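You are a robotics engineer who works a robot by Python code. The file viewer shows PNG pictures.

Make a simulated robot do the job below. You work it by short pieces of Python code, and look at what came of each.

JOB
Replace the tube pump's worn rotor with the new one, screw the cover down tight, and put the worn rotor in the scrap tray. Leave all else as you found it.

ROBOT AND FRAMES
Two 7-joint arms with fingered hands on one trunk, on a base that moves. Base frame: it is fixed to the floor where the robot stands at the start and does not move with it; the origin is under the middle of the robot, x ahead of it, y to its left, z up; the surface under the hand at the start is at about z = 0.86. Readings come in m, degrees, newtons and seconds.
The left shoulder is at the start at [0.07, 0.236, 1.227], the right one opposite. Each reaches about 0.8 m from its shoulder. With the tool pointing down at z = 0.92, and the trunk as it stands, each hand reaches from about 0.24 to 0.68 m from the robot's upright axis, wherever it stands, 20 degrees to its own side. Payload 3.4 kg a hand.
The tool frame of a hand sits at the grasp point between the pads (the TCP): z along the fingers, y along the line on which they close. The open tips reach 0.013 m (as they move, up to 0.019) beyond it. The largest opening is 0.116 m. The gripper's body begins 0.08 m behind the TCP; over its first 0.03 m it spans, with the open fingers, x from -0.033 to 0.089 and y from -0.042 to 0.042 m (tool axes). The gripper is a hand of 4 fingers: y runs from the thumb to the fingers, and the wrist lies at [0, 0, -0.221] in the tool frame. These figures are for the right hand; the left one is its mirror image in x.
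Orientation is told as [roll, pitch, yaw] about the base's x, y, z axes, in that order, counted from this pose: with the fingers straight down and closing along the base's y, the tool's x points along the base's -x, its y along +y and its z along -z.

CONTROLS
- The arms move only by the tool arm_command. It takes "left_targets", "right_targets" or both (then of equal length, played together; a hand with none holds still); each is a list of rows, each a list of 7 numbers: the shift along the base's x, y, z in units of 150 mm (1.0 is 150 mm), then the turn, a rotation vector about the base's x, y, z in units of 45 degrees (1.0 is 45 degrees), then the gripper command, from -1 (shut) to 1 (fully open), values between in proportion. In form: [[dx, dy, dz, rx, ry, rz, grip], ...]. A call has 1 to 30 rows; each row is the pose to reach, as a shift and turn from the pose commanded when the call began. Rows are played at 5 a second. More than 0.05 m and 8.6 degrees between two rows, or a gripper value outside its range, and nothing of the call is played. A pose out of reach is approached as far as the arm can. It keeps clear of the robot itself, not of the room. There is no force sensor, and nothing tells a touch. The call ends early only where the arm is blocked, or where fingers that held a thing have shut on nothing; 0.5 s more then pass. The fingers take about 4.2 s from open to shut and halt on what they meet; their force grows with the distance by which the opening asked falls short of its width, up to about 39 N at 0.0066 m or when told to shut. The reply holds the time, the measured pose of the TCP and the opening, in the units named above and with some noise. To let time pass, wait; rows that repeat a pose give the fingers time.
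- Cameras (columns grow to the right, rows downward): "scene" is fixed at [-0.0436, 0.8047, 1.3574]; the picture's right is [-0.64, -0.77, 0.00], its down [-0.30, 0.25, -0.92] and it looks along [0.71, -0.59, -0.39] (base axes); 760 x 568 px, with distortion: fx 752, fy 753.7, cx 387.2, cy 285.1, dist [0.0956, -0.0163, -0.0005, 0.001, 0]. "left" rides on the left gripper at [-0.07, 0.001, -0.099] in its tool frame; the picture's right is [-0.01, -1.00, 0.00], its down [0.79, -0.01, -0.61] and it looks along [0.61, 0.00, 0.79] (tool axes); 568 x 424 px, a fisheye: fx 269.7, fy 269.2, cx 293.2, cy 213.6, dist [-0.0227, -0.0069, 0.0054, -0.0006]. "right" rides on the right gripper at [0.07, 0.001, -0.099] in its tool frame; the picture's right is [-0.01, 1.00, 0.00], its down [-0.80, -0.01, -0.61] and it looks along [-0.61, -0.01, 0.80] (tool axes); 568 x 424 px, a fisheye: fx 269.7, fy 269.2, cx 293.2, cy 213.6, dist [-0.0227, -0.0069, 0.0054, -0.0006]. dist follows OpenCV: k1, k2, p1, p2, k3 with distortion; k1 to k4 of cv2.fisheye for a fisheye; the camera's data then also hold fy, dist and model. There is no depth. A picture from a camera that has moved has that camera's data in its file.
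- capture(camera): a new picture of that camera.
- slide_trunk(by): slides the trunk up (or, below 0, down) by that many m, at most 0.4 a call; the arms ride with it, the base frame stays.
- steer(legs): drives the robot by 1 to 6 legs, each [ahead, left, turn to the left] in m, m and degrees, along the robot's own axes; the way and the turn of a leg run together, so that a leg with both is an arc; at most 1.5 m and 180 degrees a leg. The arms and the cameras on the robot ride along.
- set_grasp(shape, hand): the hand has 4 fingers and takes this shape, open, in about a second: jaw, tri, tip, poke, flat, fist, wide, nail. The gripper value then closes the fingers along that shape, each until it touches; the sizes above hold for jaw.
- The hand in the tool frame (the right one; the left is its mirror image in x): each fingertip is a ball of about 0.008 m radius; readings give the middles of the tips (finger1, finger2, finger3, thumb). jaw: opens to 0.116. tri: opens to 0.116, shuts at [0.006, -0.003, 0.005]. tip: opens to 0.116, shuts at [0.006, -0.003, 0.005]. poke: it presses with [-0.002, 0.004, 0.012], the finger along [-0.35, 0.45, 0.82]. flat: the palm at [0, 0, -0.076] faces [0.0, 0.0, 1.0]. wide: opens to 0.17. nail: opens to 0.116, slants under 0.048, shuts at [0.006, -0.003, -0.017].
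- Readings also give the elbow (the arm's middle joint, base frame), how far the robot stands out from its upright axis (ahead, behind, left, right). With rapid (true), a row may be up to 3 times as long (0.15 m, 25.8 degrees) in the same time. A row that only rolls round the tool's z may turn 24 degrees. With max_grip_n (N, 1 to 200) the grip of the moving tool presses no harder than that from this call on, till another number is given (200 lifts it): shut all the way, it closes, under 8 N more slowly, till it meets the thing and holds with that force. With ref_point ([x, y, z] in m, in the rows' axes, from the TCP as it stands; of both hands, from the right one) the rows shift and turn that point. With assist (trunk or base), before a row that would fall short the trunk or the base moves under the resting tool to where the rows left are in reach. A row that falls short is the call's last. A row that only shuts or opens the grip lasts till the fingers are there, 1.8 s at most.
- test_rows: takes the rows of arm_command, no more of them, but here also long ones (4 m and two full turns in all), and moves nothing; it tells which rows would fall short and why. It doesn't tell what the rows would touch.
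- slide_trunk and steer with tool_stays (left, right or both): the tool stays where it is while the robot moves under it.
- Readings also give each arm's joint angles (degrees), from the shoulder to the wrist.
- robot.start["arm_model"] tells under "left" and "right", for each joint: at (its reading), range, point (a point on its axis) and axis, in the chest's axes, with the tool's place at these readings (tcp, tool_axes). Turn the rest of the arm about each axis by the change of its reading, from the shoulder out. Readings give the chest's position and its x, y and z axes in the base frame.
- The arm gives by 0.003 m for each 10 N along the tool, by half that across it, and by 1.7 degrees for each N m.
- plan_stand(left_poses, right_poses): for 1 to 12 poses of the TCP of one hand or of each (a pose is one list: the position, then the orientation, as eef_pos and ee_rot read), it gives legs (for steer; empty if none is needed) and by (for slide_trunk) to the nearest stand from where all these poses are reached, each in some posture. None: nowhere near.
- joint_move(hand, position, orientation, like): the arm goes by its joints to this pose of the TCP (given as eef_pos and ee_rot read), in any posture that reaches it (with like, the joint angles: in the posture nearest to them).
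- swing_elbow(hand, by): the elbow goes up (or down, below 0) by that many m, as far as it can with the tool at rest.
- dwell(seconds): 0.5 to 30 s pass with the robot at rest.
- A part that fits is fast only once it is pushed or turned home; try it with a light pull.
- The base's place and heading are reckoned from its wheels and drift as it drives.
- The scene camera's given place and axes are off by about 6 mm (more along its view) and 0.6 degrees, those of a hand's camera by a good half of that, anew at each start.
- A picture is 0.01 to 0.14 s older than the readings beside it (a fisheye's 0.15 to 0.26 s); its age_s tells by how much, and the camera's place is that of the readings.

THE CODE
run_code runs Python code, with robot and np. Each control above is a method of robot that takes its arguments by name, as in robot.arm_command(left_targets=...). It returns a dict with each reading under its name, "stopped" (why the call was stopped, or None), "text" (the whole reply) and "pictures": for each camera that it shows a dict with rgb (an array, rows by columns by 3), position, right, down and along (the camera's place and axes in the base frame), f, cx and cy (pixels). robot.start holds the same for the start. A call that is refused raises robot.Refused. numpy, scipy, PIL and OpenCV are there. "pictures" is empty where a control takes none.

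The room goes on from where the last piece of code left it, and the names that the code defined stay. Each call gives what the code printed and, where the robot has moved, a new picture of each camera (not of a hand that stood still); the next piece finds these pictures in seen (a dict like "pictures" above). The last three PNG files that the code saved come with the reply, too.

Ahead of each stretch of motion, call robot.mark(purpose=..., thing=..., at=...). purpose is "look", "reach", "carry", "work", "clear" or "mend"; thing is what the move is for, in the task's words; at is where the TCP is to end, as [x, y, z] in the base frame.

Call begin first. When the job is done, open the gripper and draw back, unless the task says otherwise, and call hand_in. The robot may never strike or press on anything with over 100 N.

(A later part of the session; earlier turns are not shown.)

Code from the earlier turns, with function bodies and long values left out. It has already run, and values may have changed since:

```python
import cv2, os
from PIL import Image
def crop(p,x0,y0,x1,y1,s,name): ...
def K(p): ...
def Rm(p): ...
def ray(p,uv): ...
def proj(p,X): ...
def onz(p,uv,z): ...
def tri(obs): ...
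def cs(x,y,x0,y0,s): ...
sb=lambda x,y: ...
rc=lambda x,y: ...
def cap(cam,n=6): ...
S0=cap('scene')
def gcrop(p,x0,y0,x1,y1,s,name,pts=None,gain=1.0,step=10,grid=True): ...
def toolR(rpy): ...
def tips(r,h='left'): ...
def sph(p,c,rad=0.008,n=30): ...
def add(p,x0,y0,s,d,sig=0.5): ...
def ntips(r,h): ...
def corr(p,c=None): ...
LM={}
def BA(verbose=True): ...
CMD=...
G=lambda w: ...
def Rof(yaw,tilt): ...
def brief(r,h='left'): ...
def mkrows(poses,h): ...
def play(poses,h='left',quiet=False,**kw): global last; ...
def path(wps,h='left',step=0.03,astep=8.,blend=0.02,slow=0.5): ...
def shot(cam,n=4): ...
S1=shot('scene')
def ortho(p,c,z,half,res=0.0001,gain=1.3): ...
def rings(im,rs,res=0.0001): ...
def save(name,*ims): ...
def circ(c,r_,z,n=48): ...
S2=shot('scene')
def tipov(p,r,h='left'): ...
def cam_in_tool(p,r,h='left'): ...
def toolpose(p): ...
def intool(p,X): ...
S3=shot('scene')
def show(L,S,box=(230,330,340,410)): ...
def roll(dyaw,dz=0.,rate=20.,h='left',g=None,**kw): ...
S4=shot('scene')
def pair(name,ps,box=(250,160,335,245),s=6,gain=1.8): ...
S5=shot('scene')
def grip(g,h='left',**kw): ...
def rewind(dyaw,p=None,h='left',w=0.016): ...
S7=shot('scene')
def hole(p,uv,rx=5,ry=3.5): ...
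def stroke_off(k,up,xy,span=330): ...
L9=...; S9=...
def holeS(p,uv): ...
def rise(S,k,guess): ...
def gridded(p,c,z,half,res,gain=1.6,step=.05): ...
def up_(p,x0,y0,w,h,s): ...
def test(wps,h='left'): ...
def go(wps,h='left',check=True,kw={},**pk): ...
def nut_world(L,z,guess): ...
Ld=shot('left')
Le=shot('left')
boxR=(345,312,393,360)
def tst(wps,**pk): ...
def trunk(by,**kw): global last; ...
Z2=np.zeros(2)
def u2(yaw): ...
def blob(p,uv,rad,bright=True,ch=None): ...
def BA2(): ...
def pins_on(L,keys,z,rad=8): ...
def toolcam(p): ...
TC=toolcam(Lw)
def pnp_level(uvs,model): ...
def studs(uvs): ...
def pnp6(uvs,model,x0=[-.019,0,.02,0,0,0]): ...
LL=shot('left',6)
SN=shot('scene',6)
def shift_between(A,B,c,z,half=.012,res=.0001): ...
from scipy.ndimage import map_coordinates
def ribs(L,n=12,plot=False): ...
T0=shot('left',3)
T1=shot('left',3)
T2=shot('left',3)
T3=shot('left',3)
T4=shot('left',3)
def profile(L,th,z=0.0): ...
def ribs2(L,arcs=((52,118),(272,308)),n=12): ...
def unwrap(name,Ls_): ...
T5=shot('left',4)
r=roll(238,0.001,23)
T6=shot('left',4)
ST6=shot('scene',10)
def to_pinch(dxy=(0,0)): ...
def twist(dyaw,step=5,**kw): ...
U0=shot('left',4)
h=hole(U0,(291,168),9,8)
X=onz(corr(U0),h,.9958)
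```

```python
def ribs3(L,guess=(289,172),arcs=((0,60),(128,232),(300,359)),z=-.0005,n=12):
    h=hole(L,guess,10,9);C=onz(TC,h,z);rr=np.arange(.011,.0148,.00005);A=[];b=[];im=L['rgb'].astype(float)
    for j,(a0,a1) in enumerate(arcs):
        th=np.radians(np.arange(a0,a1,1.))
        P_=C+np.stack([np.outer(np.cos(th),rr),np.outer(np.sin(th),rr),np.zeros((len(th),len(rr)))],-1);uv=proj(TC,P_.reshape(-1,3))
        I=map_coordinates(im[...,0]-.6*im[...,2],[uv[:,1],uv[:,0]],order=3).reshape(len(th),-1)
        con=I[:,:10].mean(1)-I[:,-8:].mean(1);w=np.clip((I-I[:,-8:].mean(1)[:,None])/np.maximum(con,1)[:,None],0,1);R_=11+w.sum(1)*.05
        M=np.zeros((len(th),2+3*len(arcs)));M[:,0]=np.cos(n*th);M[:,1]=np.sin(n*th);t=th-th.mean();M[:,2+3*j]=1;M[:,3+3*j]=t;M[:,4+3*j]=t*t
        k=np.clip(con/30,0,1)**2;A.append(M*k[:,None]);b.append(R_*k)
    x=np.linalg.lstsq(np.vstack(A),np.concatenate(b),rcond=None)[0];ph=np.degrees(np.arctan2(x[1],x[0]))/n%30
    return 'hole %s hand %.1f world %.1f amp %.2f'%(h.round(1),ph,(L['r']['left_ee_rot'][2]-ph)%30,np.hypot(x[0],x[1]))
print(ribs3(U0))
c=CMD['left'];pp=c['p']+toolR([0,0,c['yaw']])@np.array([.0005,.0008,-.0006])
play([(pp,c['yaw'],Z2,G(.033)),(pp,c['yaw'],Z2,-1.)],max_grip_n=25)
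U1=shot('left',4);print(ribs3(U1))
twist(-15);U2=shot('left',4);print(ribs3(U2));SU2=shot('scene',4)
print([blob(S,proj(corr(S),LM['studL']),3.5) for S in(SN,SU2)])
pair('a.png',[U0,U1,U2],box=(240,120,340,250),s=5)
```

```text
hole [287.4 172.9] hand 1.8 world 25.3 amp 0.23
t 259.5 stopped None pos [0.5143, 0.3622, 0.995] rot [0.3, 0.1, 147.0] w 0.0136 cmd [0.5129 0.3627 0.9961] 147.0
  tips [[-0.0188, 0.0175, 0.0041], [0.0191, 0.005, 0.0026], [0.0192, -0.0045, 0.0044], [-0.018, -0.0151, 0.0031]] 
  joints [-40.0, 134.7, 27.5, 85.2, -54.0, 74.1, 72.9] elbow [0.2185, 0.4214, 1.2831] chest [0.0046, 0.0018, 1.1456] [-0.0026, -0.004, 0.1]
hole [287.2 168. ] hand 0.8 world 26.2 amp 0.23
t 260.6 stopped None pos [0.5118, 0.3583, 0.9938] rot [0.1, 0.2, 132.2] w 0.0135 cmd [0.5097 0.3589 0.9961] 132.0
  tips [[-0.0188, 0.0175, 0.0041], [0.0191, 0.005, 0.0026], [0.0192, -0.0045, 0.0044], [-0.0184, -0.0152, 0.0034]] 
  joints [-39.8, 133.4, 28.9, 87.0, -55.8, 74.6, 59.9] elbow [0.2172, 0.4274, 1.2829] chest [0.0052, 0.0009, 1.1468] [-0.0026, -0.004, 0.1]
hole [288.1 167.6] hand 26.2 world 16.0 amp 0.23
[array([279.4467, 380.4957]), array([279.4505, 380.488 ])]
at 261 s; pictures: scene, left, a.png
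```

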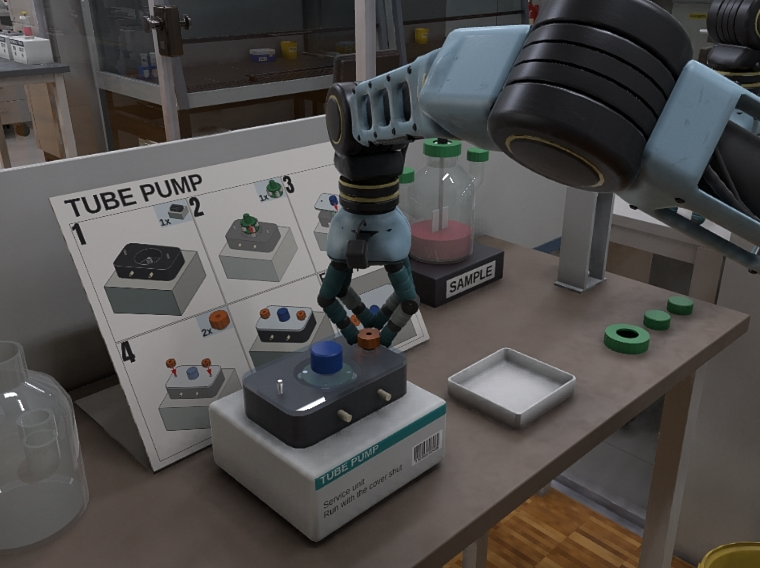

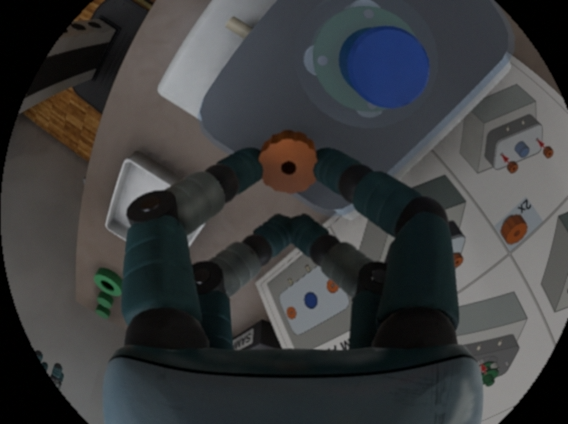

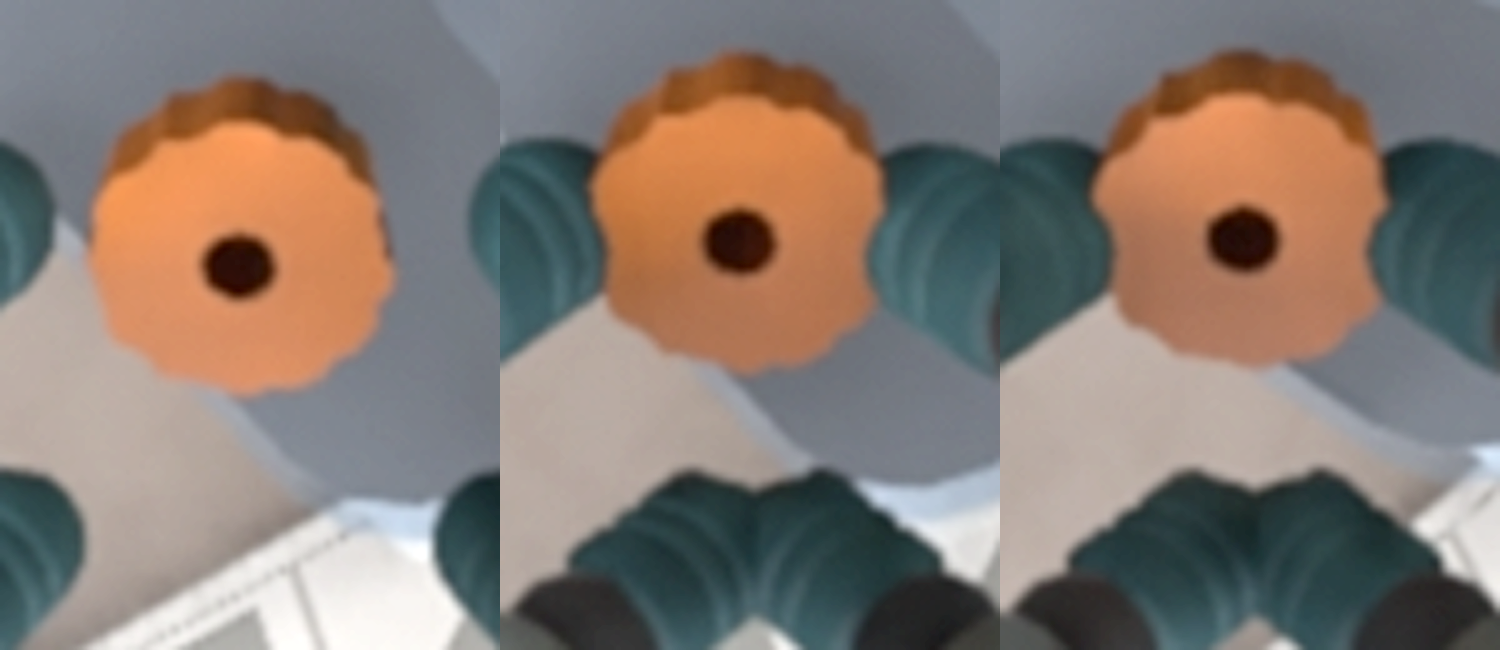

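```python
twist(-20);U3=shot('left',4);print(ribs3(U3));SU3=shot('scene',4)
print([blob(S,proj(corr(S),LM['studL']),3.5) for S in(SN,SU3)])
pair('a.png',[U1,U2,U3],box=(240,120,340,250),s=5)
```

```text
t 262.0 stopped None pos [0.5066, 0.3546, 0.9946] rot [0.1, 0.0, 112.3] w 0.0135 cmd [0.5041 0.3554 0.9961] 112.0
  tips [[-0.0188, 0.0175, 0.0041], [0.0191, 0.005, 0.0026], [0.0192, -0.0045, 0.0044], [-0.0191, -0.0161, 0.0041]] 
  joints [-40.3, 131.0, 32.0, 89.0, -58.8, 76.3, 42.4] elbow [0.2113, 0.4345, 1.2757] chest [0.0057, 0.0008, 1.1466] [-0.0026, -0.004, 0.1]
hole [288.6 167. ] hand 23.5 world 28.8 amp 0.21
[array([279.4467, 380.4957]), array([279.4622, 380.5028])]
at 262 s; pictures: scene, left, a.png
```

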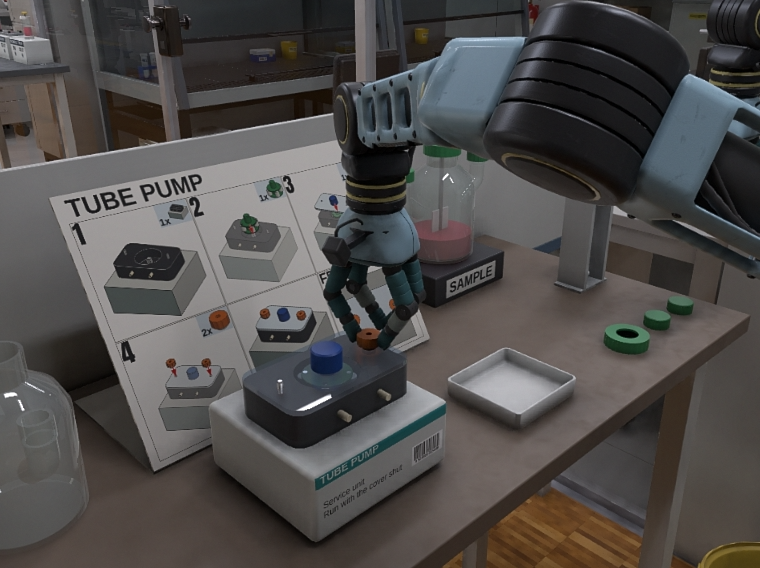

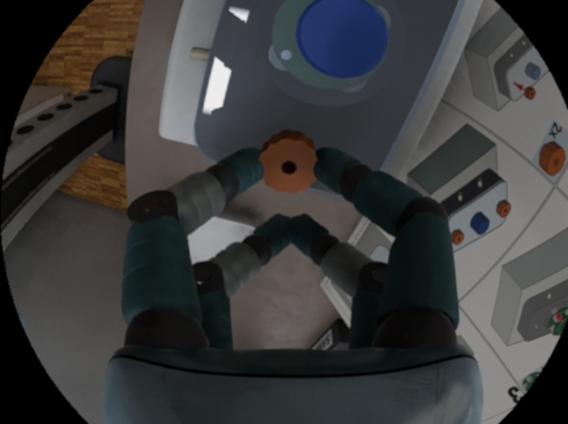

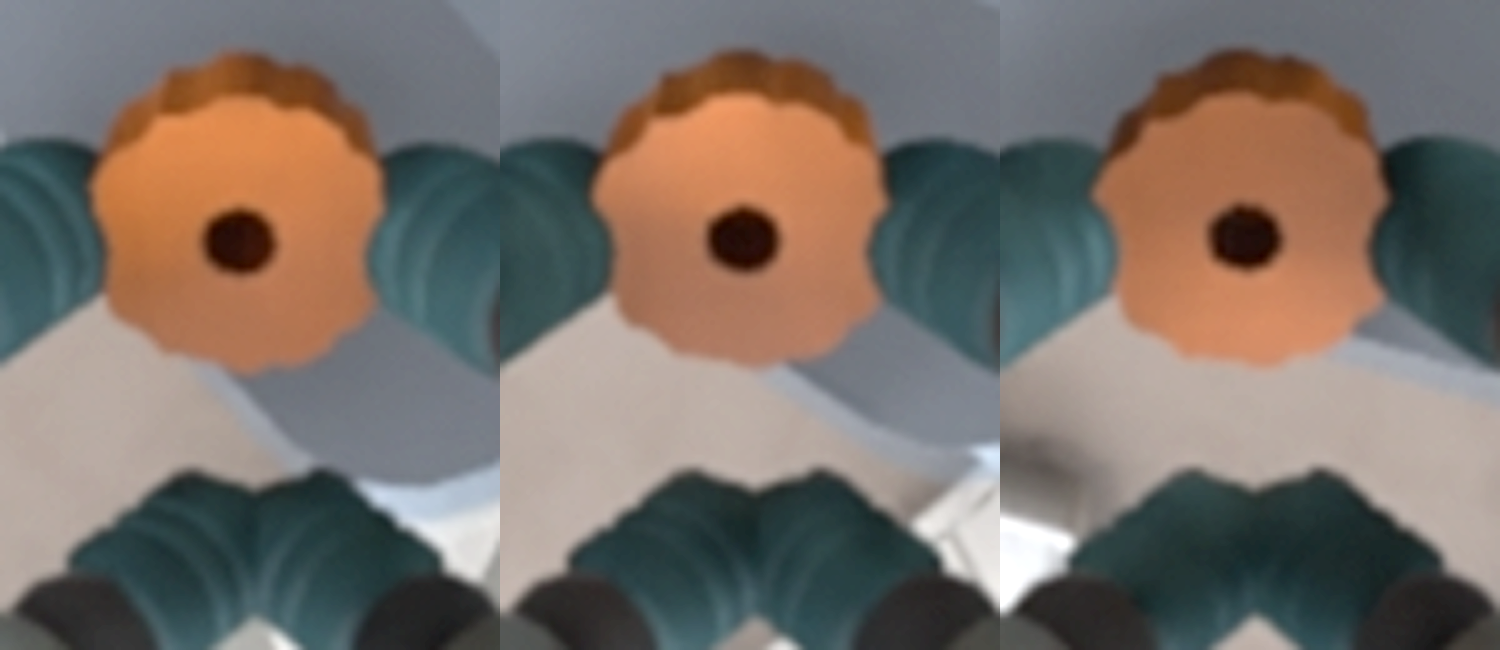

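```python
def ph(L,**k): return float(ribs3(L,**k).split('hand ')[1].split()[0])
prev=ph(U3);Us=[U3]
for i in range(3):
    twist(-24,6);U=shot('left',4);Us.append(U);p_=ph(U);slip=(prev-p_+3)%30-3;prev=p_
    S_=shot('scene',3);print(ribs3(U),'slip',round(slip,1),blob(S_,proj(corr(S_),LM['studL']),3.5))
    if slip>8: break
pair('a.png',Us,box=(240,120,340,250),s=4)
```

```text
t 263.5 stopped None pos [0.4971, 0.3524, 0.9955] rot [0.1, 0.5, 88.8] w 0.0135 cmd [0.4963 0.3541 0.9961] 88.0
  tips [[-0.0188, 0.0175, 0.0041], [0.0191, 0.005, 0.0026], [0.0192, -0.0045, 0.0044], [-0.0191, -0.0161, 0.0041]] 
  joints [-40.0, 128.2, 33.6, 91.4, -61.0, 77.3, 20.4] elbow [0.2068, 0.4389, 1.2682] chest [0.0056, 0.0004, 1.1466] [-0.0026, -0.004, 0.1]
hole [288.6 167.9] hand 16.8 world 12.0 amp 0.21 slip 6.7 [279.4528 380.4825]
t 265.0 stopped None pos [0.4906, 0.3549, 0.995] rot [-0.1, 0.1, 64.9] w 0.0132 cmd [0.4887 0.356  0.9961] 64.0
  tips [[-0.0188, 0.0175, 0.0041], [0.0191, 0.005, 0.0026], [0.0192, -0.0045, 0.0044], [-0.0201, -0.0168, 0.004]] 
  joints [-39.4, 125.7, 34.8, 93.8, -63.5, 78.4, -1.9] elbow [0.2006, 0.4487, 1.2629] chest [0.0052, 0.0005, 1.1466] [-0.0026, -0.004, 0.1]
hole [289.6 167.7] hand 7.2 world 27.7 amp 0.33 slip 9.6 [279.4503 380.4793]
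at 265 s; pictures: scene, left, a.png
```

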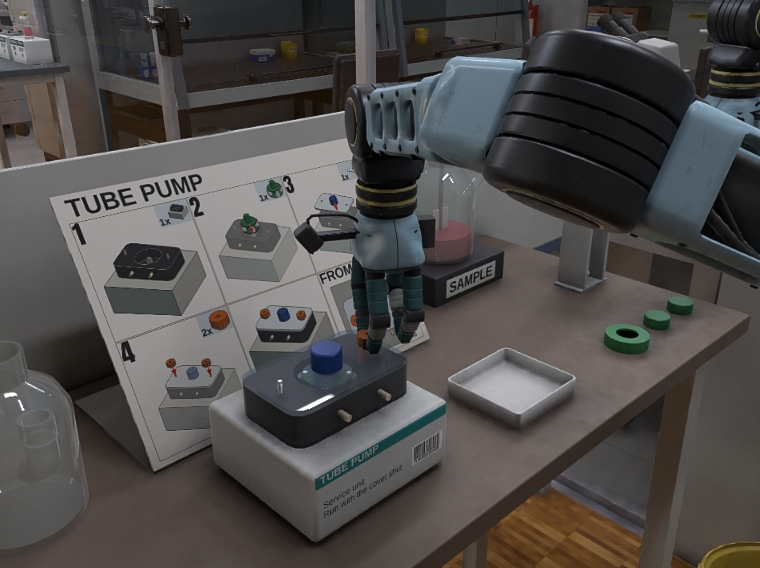

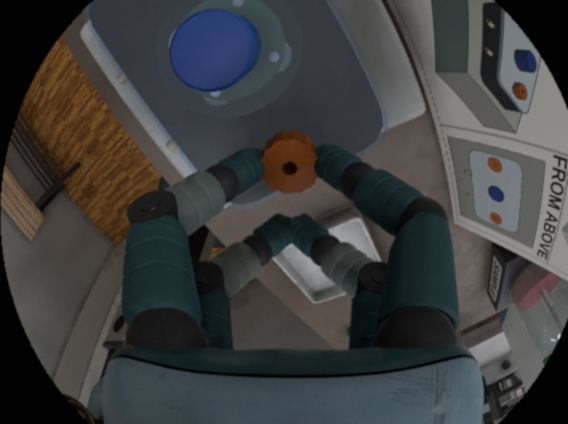

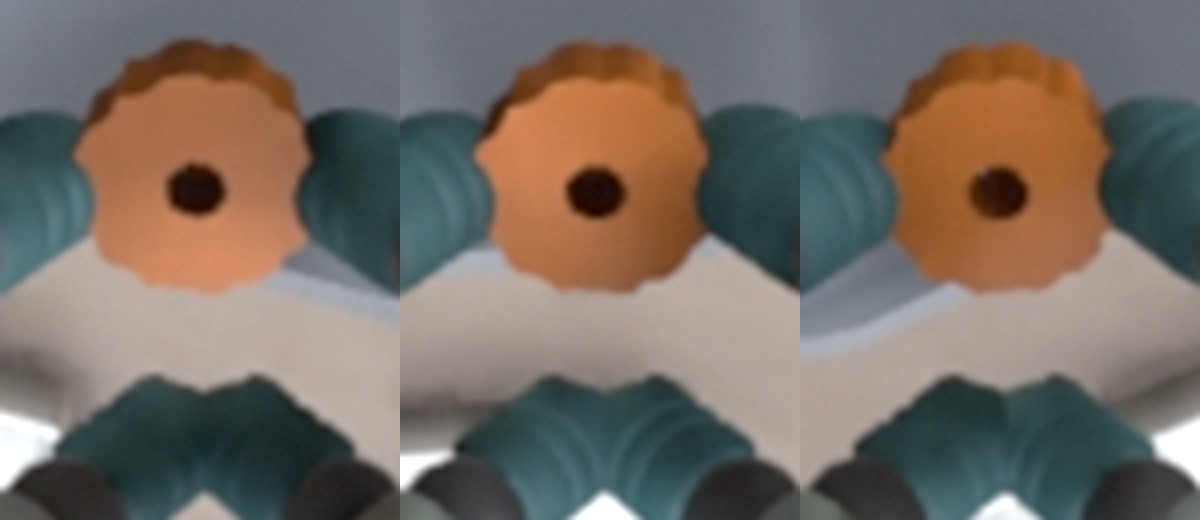

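```python
robot.mark(purpose='clear',thing='right thumb nut',at=list(CMD['left']['p']+[0,0,.04]))
r=grip(G(.038))
if min(abs(t[1]) for t in r['left_fingertips'])<.0235: r=grip(G(.038))
U9=shot('left',4);print(ribs3(U9))
pair('a.png',[Us[-1],U9],box=(240,120,340,250),s=4)
N1=np.array([0.362,0.6142,0.8735])
c=CMD['left']['p']
wps=[dict(p=c+[0,0,.042]),dict(p=[.43,.47,1.036],yaw=76,g=G(.025)),dict(p=[N1[0],N1[1]-.005,1.0],yaw=92,g=G(.02)),dict(p=N1+[0,.0015,.026],yaw=94.5)]
print(tst(wps,step=.028,blend=.03,slow=.2))
```

```text
t 266.7 stopped None pos [0.4868, 0.3536, 0.9968] rot [-0.2, -0.1, 64.1] w 0.0376 cmd [0.4887 0.356  0.9961] 64.0
  tips [[-0.0193, 0.0277, 0.0044], [0.0191, 0.0267, 0.0055], [0.0196, -0.0272, 0.0045], [-0.0196, -0.0266, 0.0044]] 
  joints [-39.5, 125.8, 34.9, 93.8, -63.6, 78.6, -2.5] elbow [0.1997, 0.4443, 1.2657] chest [0.0021, 0.0002, 1.1453] [-0.0026, -0.004, 0.1]
hole [292.1 165. ] hand 6.1 world 28.0 amp 0.23
every row is in reach
at 267 s; pictures: scene, left, a.png
```

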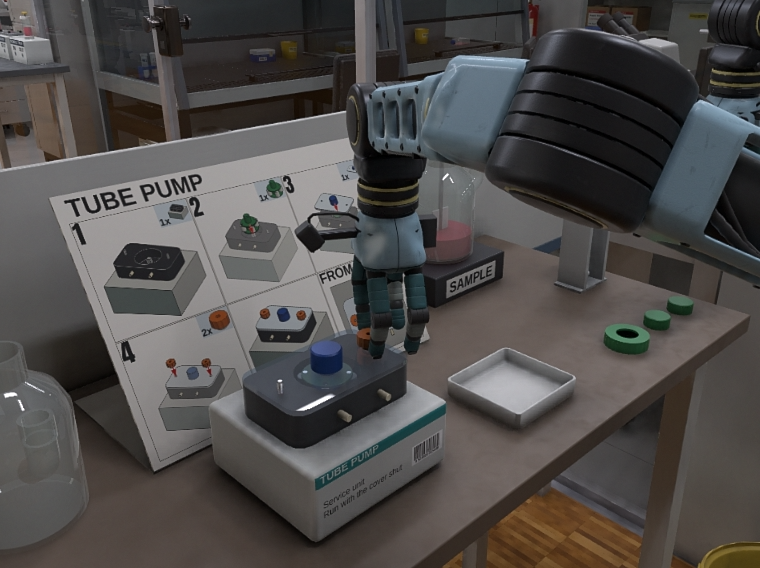

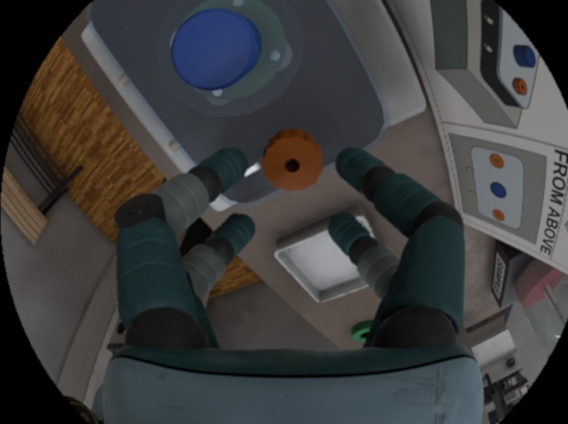

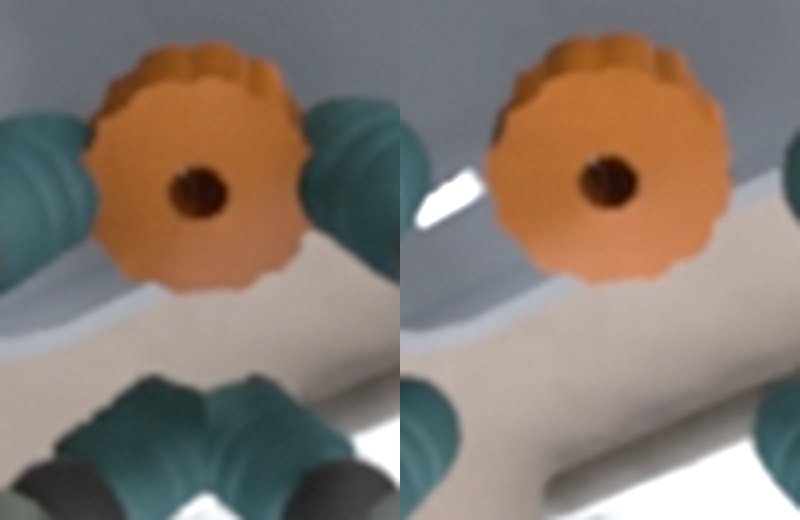

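```python
robot.mark(purpose='reach',thing='left thumb nut',at=list(N1))
r=go(wps,step=.028,blend=.03,slow=.2)
V0=shot('left',6);X=nut_world(V0,.874,(291,178));o=toolpose(V0)[0];print(X,o,intool(V0,X)*1000)
gcrop(V0,230,130,360,260,5,'a.png',gain=1.6)
```

```text
17 rows
t 270.6 stopped None pos [0.3636, 0.6146, 0.8979] rot [0.3, 0.1, 94.5] w 0.0202 cmd [0.362  0.6157 0.8995] 94.5
  tips [[-0.0193, 0.0186, 0.005], [0.0188, 0.0179, 0.0047], [0.0194, -0.0173, 0.0042], [-0.0187, -0.0178, 0.0051]] 
  joints [-14.2, 75.0, 26.5, 80.6, -106.5, 99.0, -11.5] elbow [0.0773, 0.5033, 1.0835] chest [0.0019, 0.0024, 1.1461] [-0.0026, -0.004, 0.1]
[0.362  0.6142 0.874 ] [0.3629 0.6125 0.9   ] [-1.7598  0.6024 26.0415]
at 271 s; pictures: scene, left, a.png
```

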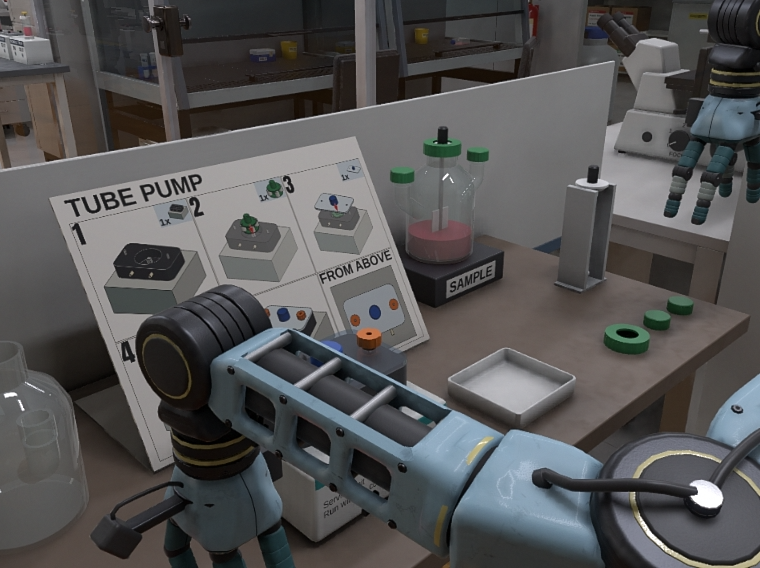

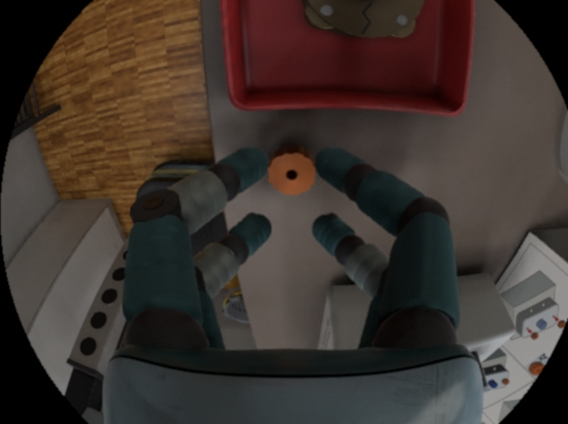

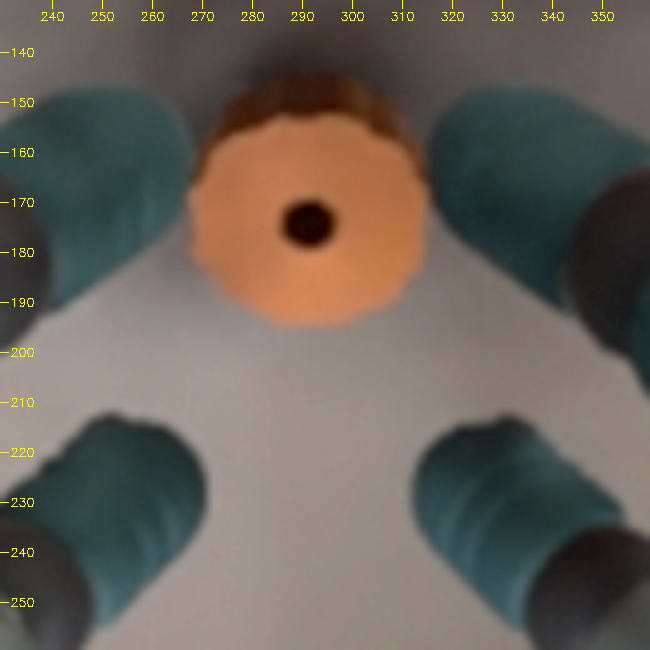

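```python
c=CMD['left']['p'];d=(X-o)[:2]*.8
r=go([dict(p=[c[0]+d[0],c[1]+d[1],0.8742],g=G(.016))],step=.012,slow=.15)
V1=shot('left',6);X=nut_world(V1,.874,(291,205));print(X,toolpose(V1)[0],intool(V1,X)*1000,hole(V1,(291,205),9,8))
HL=np.array([0.4882,0.4890,1.0085]);c=CMD['left']['p']
wpsL=[dict(p=c+[0,0,.035]),dict(p=[.385,.60,1.0],yaw=165),dict(p=[.43,.55,1.038],yaw=210),dict(p=HL+[0,0,.028],yaw=252),dict(p=HL,yaw=255)]
print(tst(wpsL,step=.028,astep=8.4,blend=.025,slow=.15))
pair('a.png',[LL,V1],box=(230,130,360,260),s=4)
```

```text
4 rows
t 272.0 stopped None pos [0.3623, 0.6146, 0.8747] rot [0.3, 0.1, 94.6] w 0.0163 cmd [0.3613 0.617  0.8742] 94.5
  tips [[-0.019, 0.0161, 0.0058], [0.019, 0.0157, 0.0054], [0.0186, -0.0158, 0.0048], [-0.0192, -0.0163, 0.0049]] 
  joints [-14.9, 73.5, 24.4, 80.0, -107.4, 95.8, -11.9] elbow [0.076, 0.5035, 1.0748] chest [0.0018, 0.0023, 1.1462] [-0.0026, -0.004, 0.1]
[0.3636 0.6139 0.874 ] [0.3621 0.6147 0.875 ] [ 0.9943 -1.3347  0.9825] [295.0931 205.5891]
every row is in reach
at 272 s; pictures: scene, left, a.png
```

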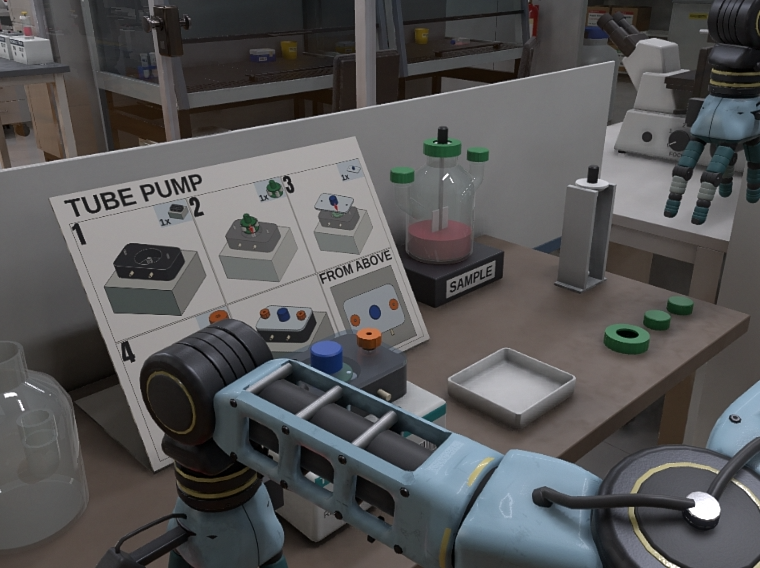

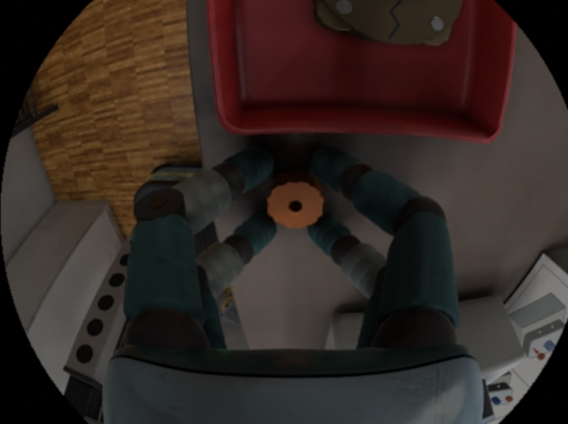

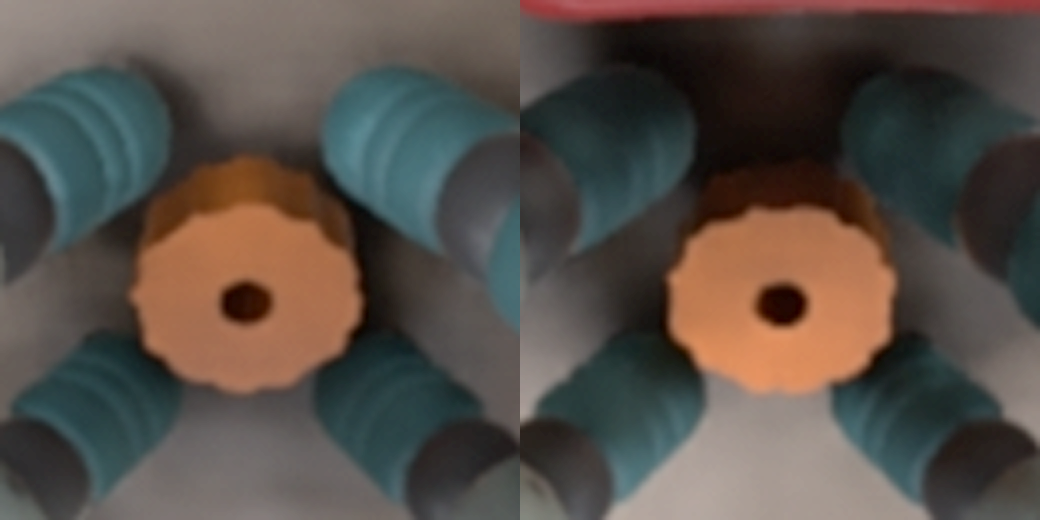

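```python
c=CMD['left'];pp=c['p']+[.0015,-.0003,-.0003]
r=play([(pp,c['yaw'],Z2,c['g']),(pp,c['yaw'],Z2,-1.)],max_grip_n=7.5)
V2=shot('left',3);h=hole(V2,(291,205),9,8);print(h)
assert np.abs(h-[291,205.5]).max()<3.5
robot.mark(purpose='carry',thing='left thumb nut onto its stud',at=[*LM['studL'][:2],1.0])
wpsL[0]=dict(p=pp+[0,0,.035])
r=go(wpsL,step=.028,astep=8.4,blend=.025,slow=.15)
V3=shot('left',6);SV3=shot('scene',6);print(toolpose(V3)[0],hole(V3,(291,205),9,8),rise(SV3,'nutL',13))
pair('a.png',[V2,V3],s=6)
gcrop(SV3,250,342,310,400,16,'b.png',np.vstack([proj(corr(SV3),LM['studL']+[0,0,z]) for z in np.arange(0,.024,.002)]),gain=1.6)
print('barb1',shift_between(L9,V3,LM['barb1']+[.004,0,0],.9592),'head corner',shift_between(L9,V3,[.443,.497],.975),'box corner',shift_between(L9,V3,[.41,.505],.938))
print('nut ref',nut_world(L9,.9992,(291,205)),'now',[nut_world(V3,z,(291,206)) for z in(1.0085,1.0095)],toolpose(L9)[0])
```

```text
t 273.7 stopped None pos [0.3617, 0.6154, 0.8724] rot [0.3, 0.1, 94.6] w 0.0 cmd [0.3628 0.6167 0.8739] 94.5
  tips [[-0.0187, 0.0029, 0.0033], [0.0194, 0.0028, 0.0027], [0.0183, -0.003, 0.0034], [-0.0188, -0.0032, 0.0042]] 
  joints [-14.5, 73.8, 23.6, 79.6, -107.1, 95.4, -11.9] elbow [0.0802, 0.5027, 1.0765] chest [0.0018, 0.0022, 1.1461] [-0.0026, -0.004, 0.1]
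[291.618  207.7764]
23 rows
t 279.0 stopped None pos [0.4875, 0.4874, 1.0085] rot [0.0, -0.2, -104.9] w 0.0 cmd [0.4882 0.489  1.0085] 255.0
  tips [[-0.0189, 0.0035, 0.0036], [0.0189, 0.0019, 0.0029], [0.0184, -0.004, 0.0042], [-0.0188, -0.0038, 0.0041]] 
  joints [-34.7, 123.6, 21.6, 75.2, -58.7, 81.2, 164.2] elbow [0.1825, 0.4559, 1.265] chest [0.0024, 0.0007, 1.1465] [-0.0026, -0.004, 0.1]
[0.4872 0.4869 1.0085] [294.0603 207.7756] (15.44, array([ 1.14, -0.07]))
barb1 (array([0.6, 0.3]), 1.0) head corner (array([1.5, 1.3]), 0.94) box corner (array([1.1, 0.2]), 1.0)
nut ref [0.4871 0.4881 0.9992] now [array([0.4867, 0.4886, 1.0085]), array([0.4866, 0.4879, 1.0095])] [0.4867 0.4873 0.9995]
at 279 s; pictures: scene, left, a.png, b.png
```

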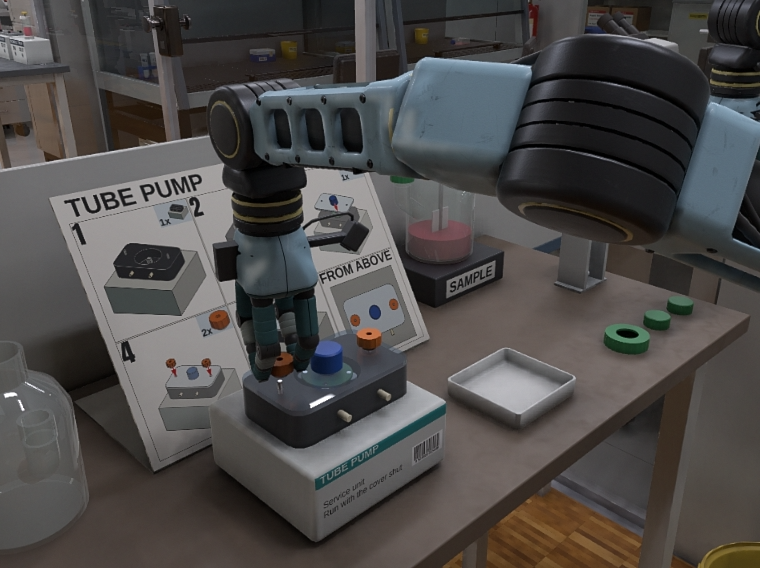

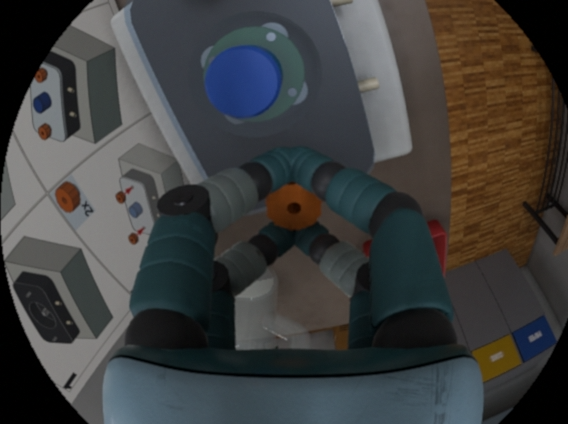

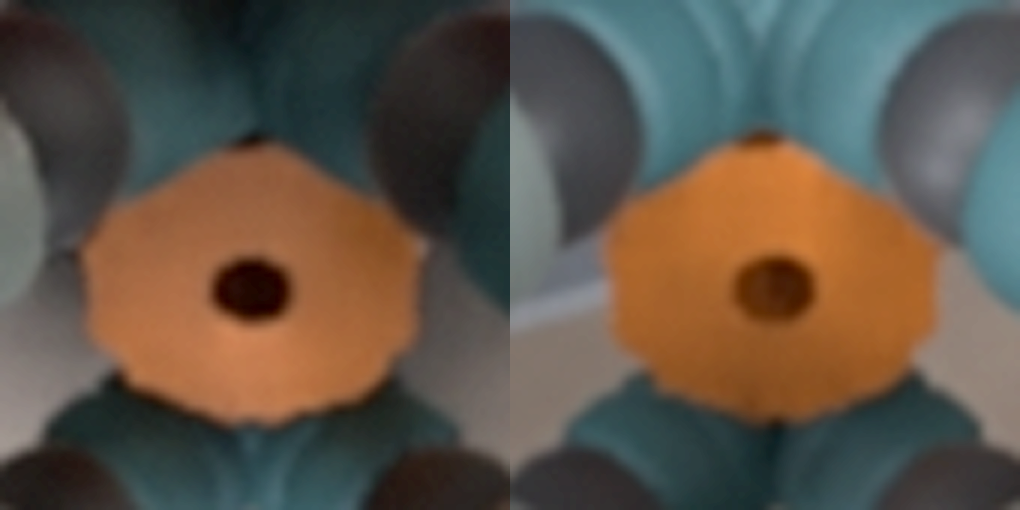

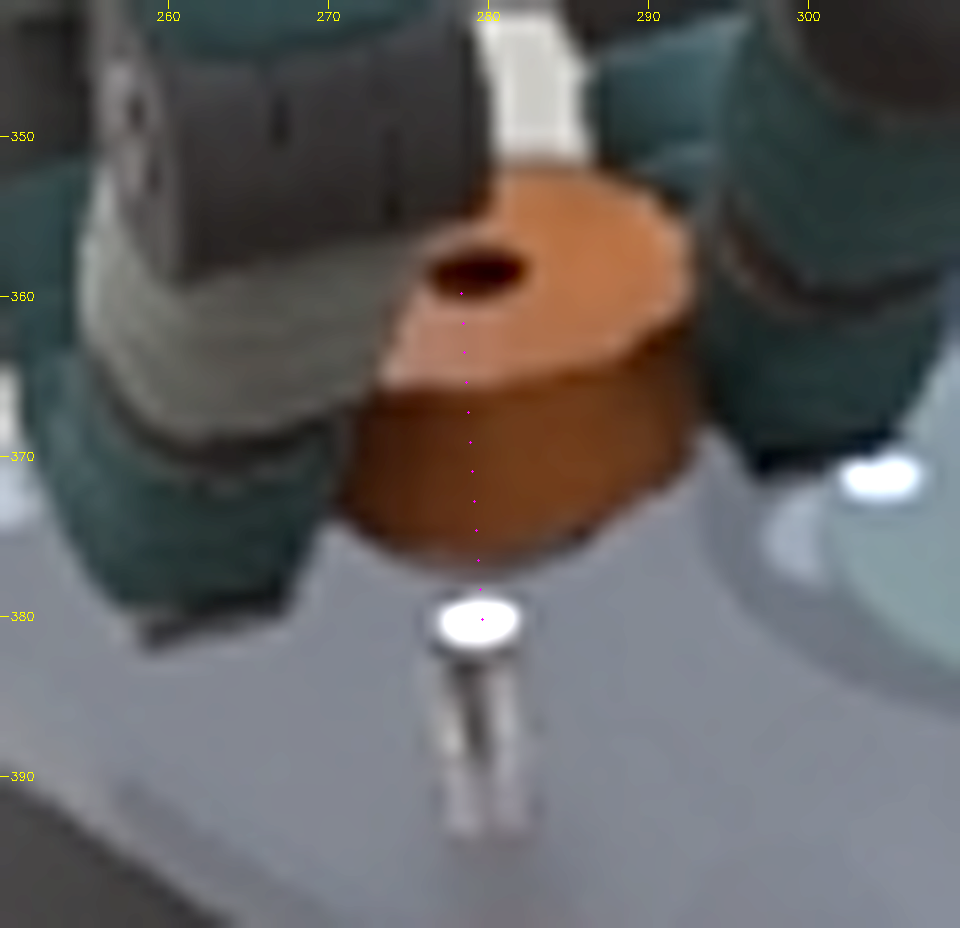

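```python
c=CMD['left']['p'];y=CMD['left']['yaw']
r=play([(c+[.0012,.0004,dz],y,Z2,-1.) for dz in(-.0015,-.003,-.005,-.007,-.009,-.0105,-.0115)])
V4=shot('left',4);SV4=shot('scene',6);print(hole(V4,(291,205),9,8),rise(SV4,'nutL',4.5))
boxL=(255,350,303,398)
pair('a.png',[V3,V4],s=6);pair('b.png',[S9,SV4],box=boxL,s=10)
```

```text
t 281.1 stopped None pos [0.4895, 0.4873, 0.9965] rot [0.1, -0.1, -104.9] w 0.0 cmd [0.4894 0.4894 0.997 ] 255.0
  tips [[-0.0189, 0.0035, 0.0036], [0.0189, 0.0038, 0.003], [0.019, -0.004, 0.004], [-0.0189, -0.0036, 0.0024]] 
  joints [-36.0, 123.5, 21.2, 75.6, -58.9, 79.2, 164.3] elbow [0.1852, 0.4607, 1.2617] chest [0.0019, 0.0003, 1.1465] [-0.0026, -0.004, 0.1]
[293.6075 208.4555] (4.87, array([-0.9 ,  0.06]))
at 281 s; pictures: scene, left, a.png, b.png
```

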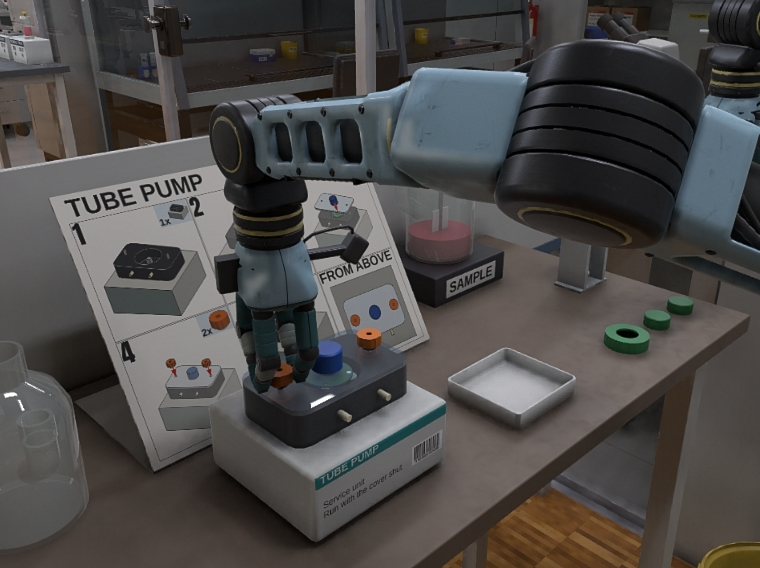

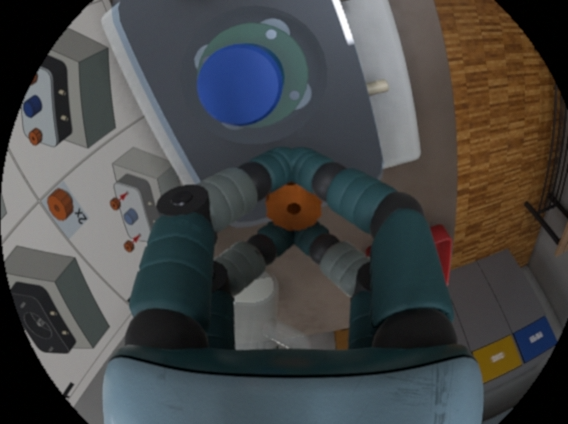

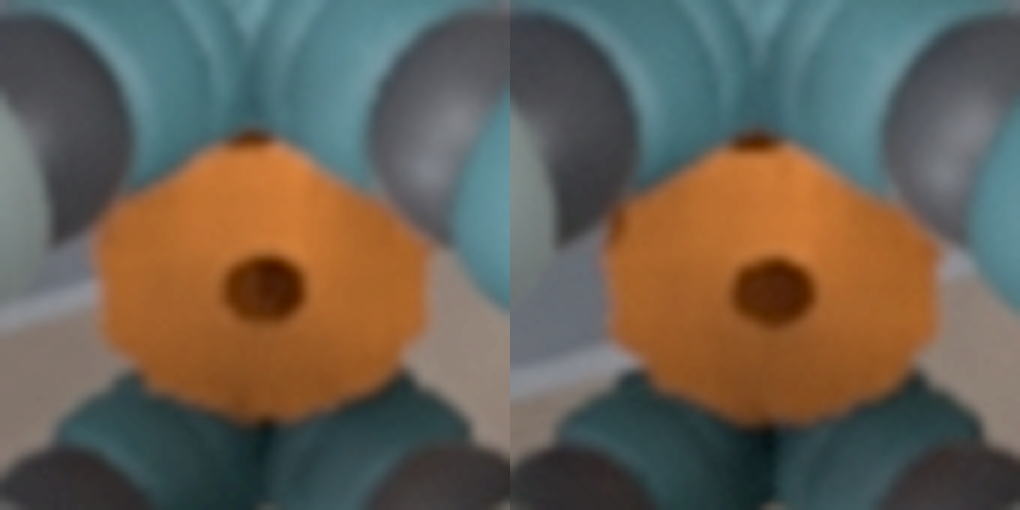

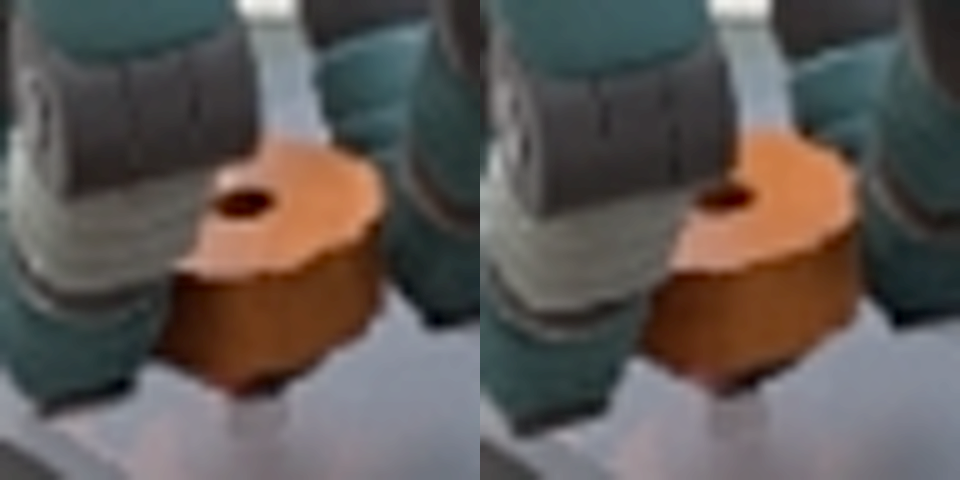

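```python
robot.mark(purpose='work',thing='screw down the left thumb nut',at=[*LM['studL'][:2],0.9955])
c=CMD['left'];pS=np.array([0.4885,0.4891,c['p'][2]-.0016])
n=20;w=np.ones(n);w[0]=w[-1]=.5;f=np.cumsum(w)/w.sum()
ps=[(c['p']+(pS-c['p'])*np.array([min(1,3*t),min(1,3*t),t]),255-335*t,Z2,-1.) for t in f]
t=robot.test_rows(left_targets=mkrows(ps,'left'))['text'];print(t.split('\n')[0]);assert 'every row' in t
r=play(ps);V5=shot('left',2);print(hole(V5,(291,205),9,8))
r=grip(G(.016),quiet=True)
if min(abs(t[1]) for t in r['left_fingertips'])<.012: print('slow release',r['left_fingertips']);r=grip(G(.02))
r=roll(330,0.9978-pS[2],23,g=G(.016))
V6=shot('left',3);SV6=shot('scene',6);print(hole(V6,(291,205),9,8),rise(SV6,'nutL',3))
pair('a.png',[V4,V5,V6],s=5);pair('b.png',[SV4,SV6],box=boxL,s=10)
```

```text
every row is in reach
t 285.8 stopped None pos [0.4873, 0.4864, 0.9953] rot [0.1, 0.0, -80.0] w 0.0 cmd [0.4885 0.4891 0.9954] -80.0
  tips [[-0.0191, 0.008, 0.0046], [0.0189, 0.0038, 0.0045], [0.0201, -0.0067, 0.0053], [-0.0189, -0.003, 0.0037]] 
  joints [-48.4, 114.0, 45.4, 76.0, -73.6, 88.3, -166.6] elbow [0.1797, 0.48, 1.2159] chest [0.0021, 0.0014, 1.1467] [-0.0026, -0.004, 0.1]
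[290.8747 207.9512]
t 290.6 stopped None pos [0.4899, 0.4886, 0.9981] rot [-0.2, -0.1, -110.1] w 0.0171 cmd [0.4885 0.4891 0.9978] 250.0
  tips [[-0.0188, 0.0161, 0.0045], [0.019, 0.0159, 0.0056], [0.0185, -0.0162, 0.0048], [-0.019, -0.016, 0.0049]] 
  joints [-36.1, 123.8, 21.3, 75.3, -58.8, 79.7, 159.1] elbow [0.1874, 0.4579, 1.2597] chest [0.0032, 0.0019, 1.1468] [-0.0026, -0.004, 0.1]
[293.6459 204.3571] (3.0, array([-0.07,  0.  ]))
at 291 s; pictures: scene, left, a.png, b.png
```

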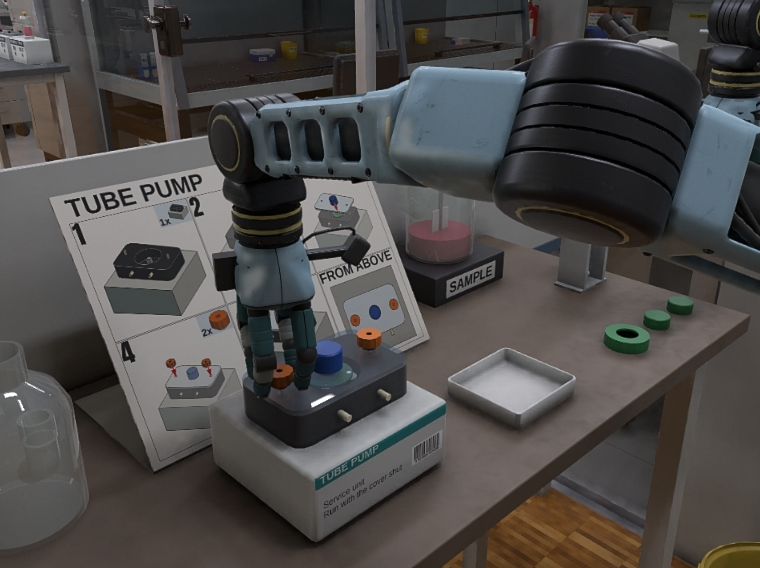

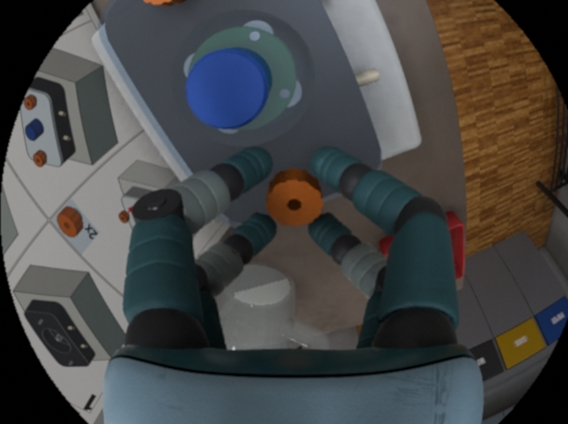

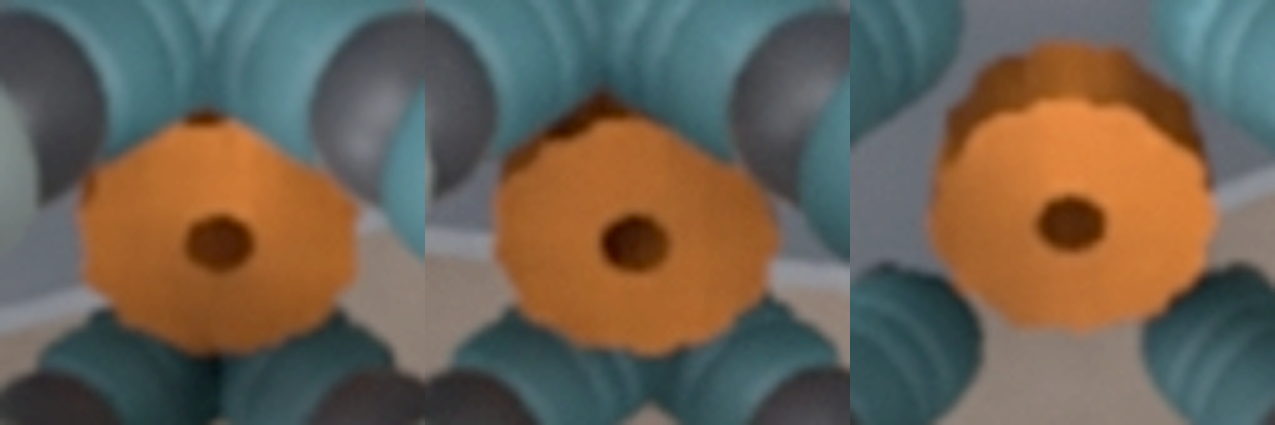

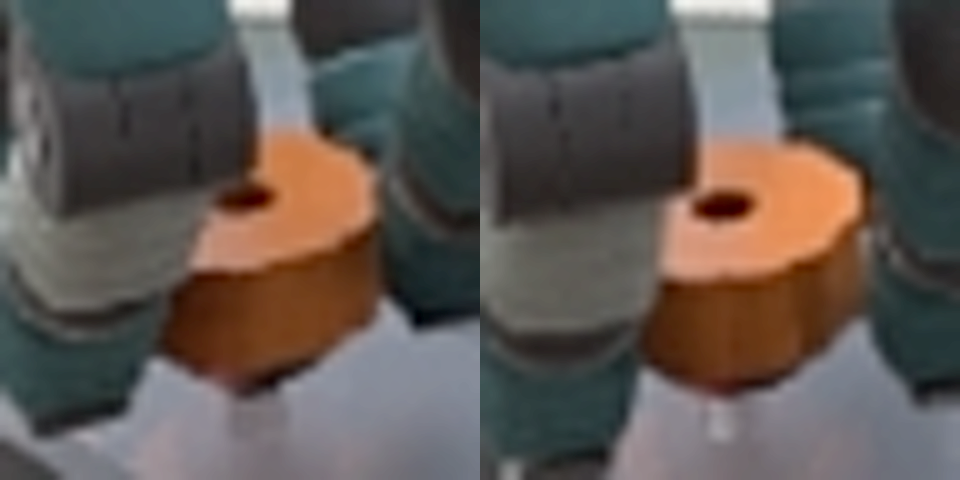

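```python
up=3.0;hs=[];pS[0]-=.0004
for i in range(3):
    grip(-1.,quiet=True,max_grip_n=9)
    roll(-330,-0.0012,22)
    rewind(330,[pS[0],pS[1],max(0.9952,0.9958+(up-.92)*.001-0.0013)])
    L_=shot('left',2);S_=shot('scene',4);z,e=rise(S_,'nutL',up-.9);print('rise',z,e,hole(L_,(291,205),9,8));hs.append((L_,S_));d=up-z;up=z
    if not .5<d<1.4 or np.abs(e).max()>.7: break
pair('a.png',[h[0] for h in hs],s=5);pair('b.png',[h[1] for h in hs]+[S1],box=boxL,s=8)
```

```text
t 296.0 stopped None pos [0.4877, 0.4873, 0.9961] rot [0.1, -0.1, -79.8] w 0.0001 cmd [0.4885 0.4891 0.9966] -80.0
  tips [[-0.0188, 0.0071, 0.0045], [0.0191, 0.0046, 0.0051], [0.0188, -0.0057, 0.0046], [-0.0189, -0.0039, 0.0039]] 
  joints [-48.5, 113.8, 45.8, 76.2, -73.8, 88.6, -166.2] elbow [0.181, 0.4806, 1.2173] chest [0.0031, 0.0002, 1.146] [-0.0026, -0.004, 0.1]
t 300.7 stopped None pos [0.4882, 0.4891, 0.9967] rot [0.0, 0.0, -110.1] w 0.0162 cmd [0.4881 0.4891 0.9966] 250.0
  tips [[-0.0193, 0.0158, 0.0036], [0.0193, 0.0163, 0.0043], [0.018, -0.0157, 0.0039], [-0.019, -0.0159, 0.0056]] 
  joints [-35.8, 122.6, 22.2, 75.9, -60.0, 80.2, 159.5] elbow [0.1812, 0.4619, 1.2579] chest [0.0013, 0.0018, 1.1456] [-0.0026, -0.004, 0.1]
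rise 2.71 [-0.97  0.06] [289.2358 204.643 ]
at 301 s; pictures: scene, a.png, b.png
```

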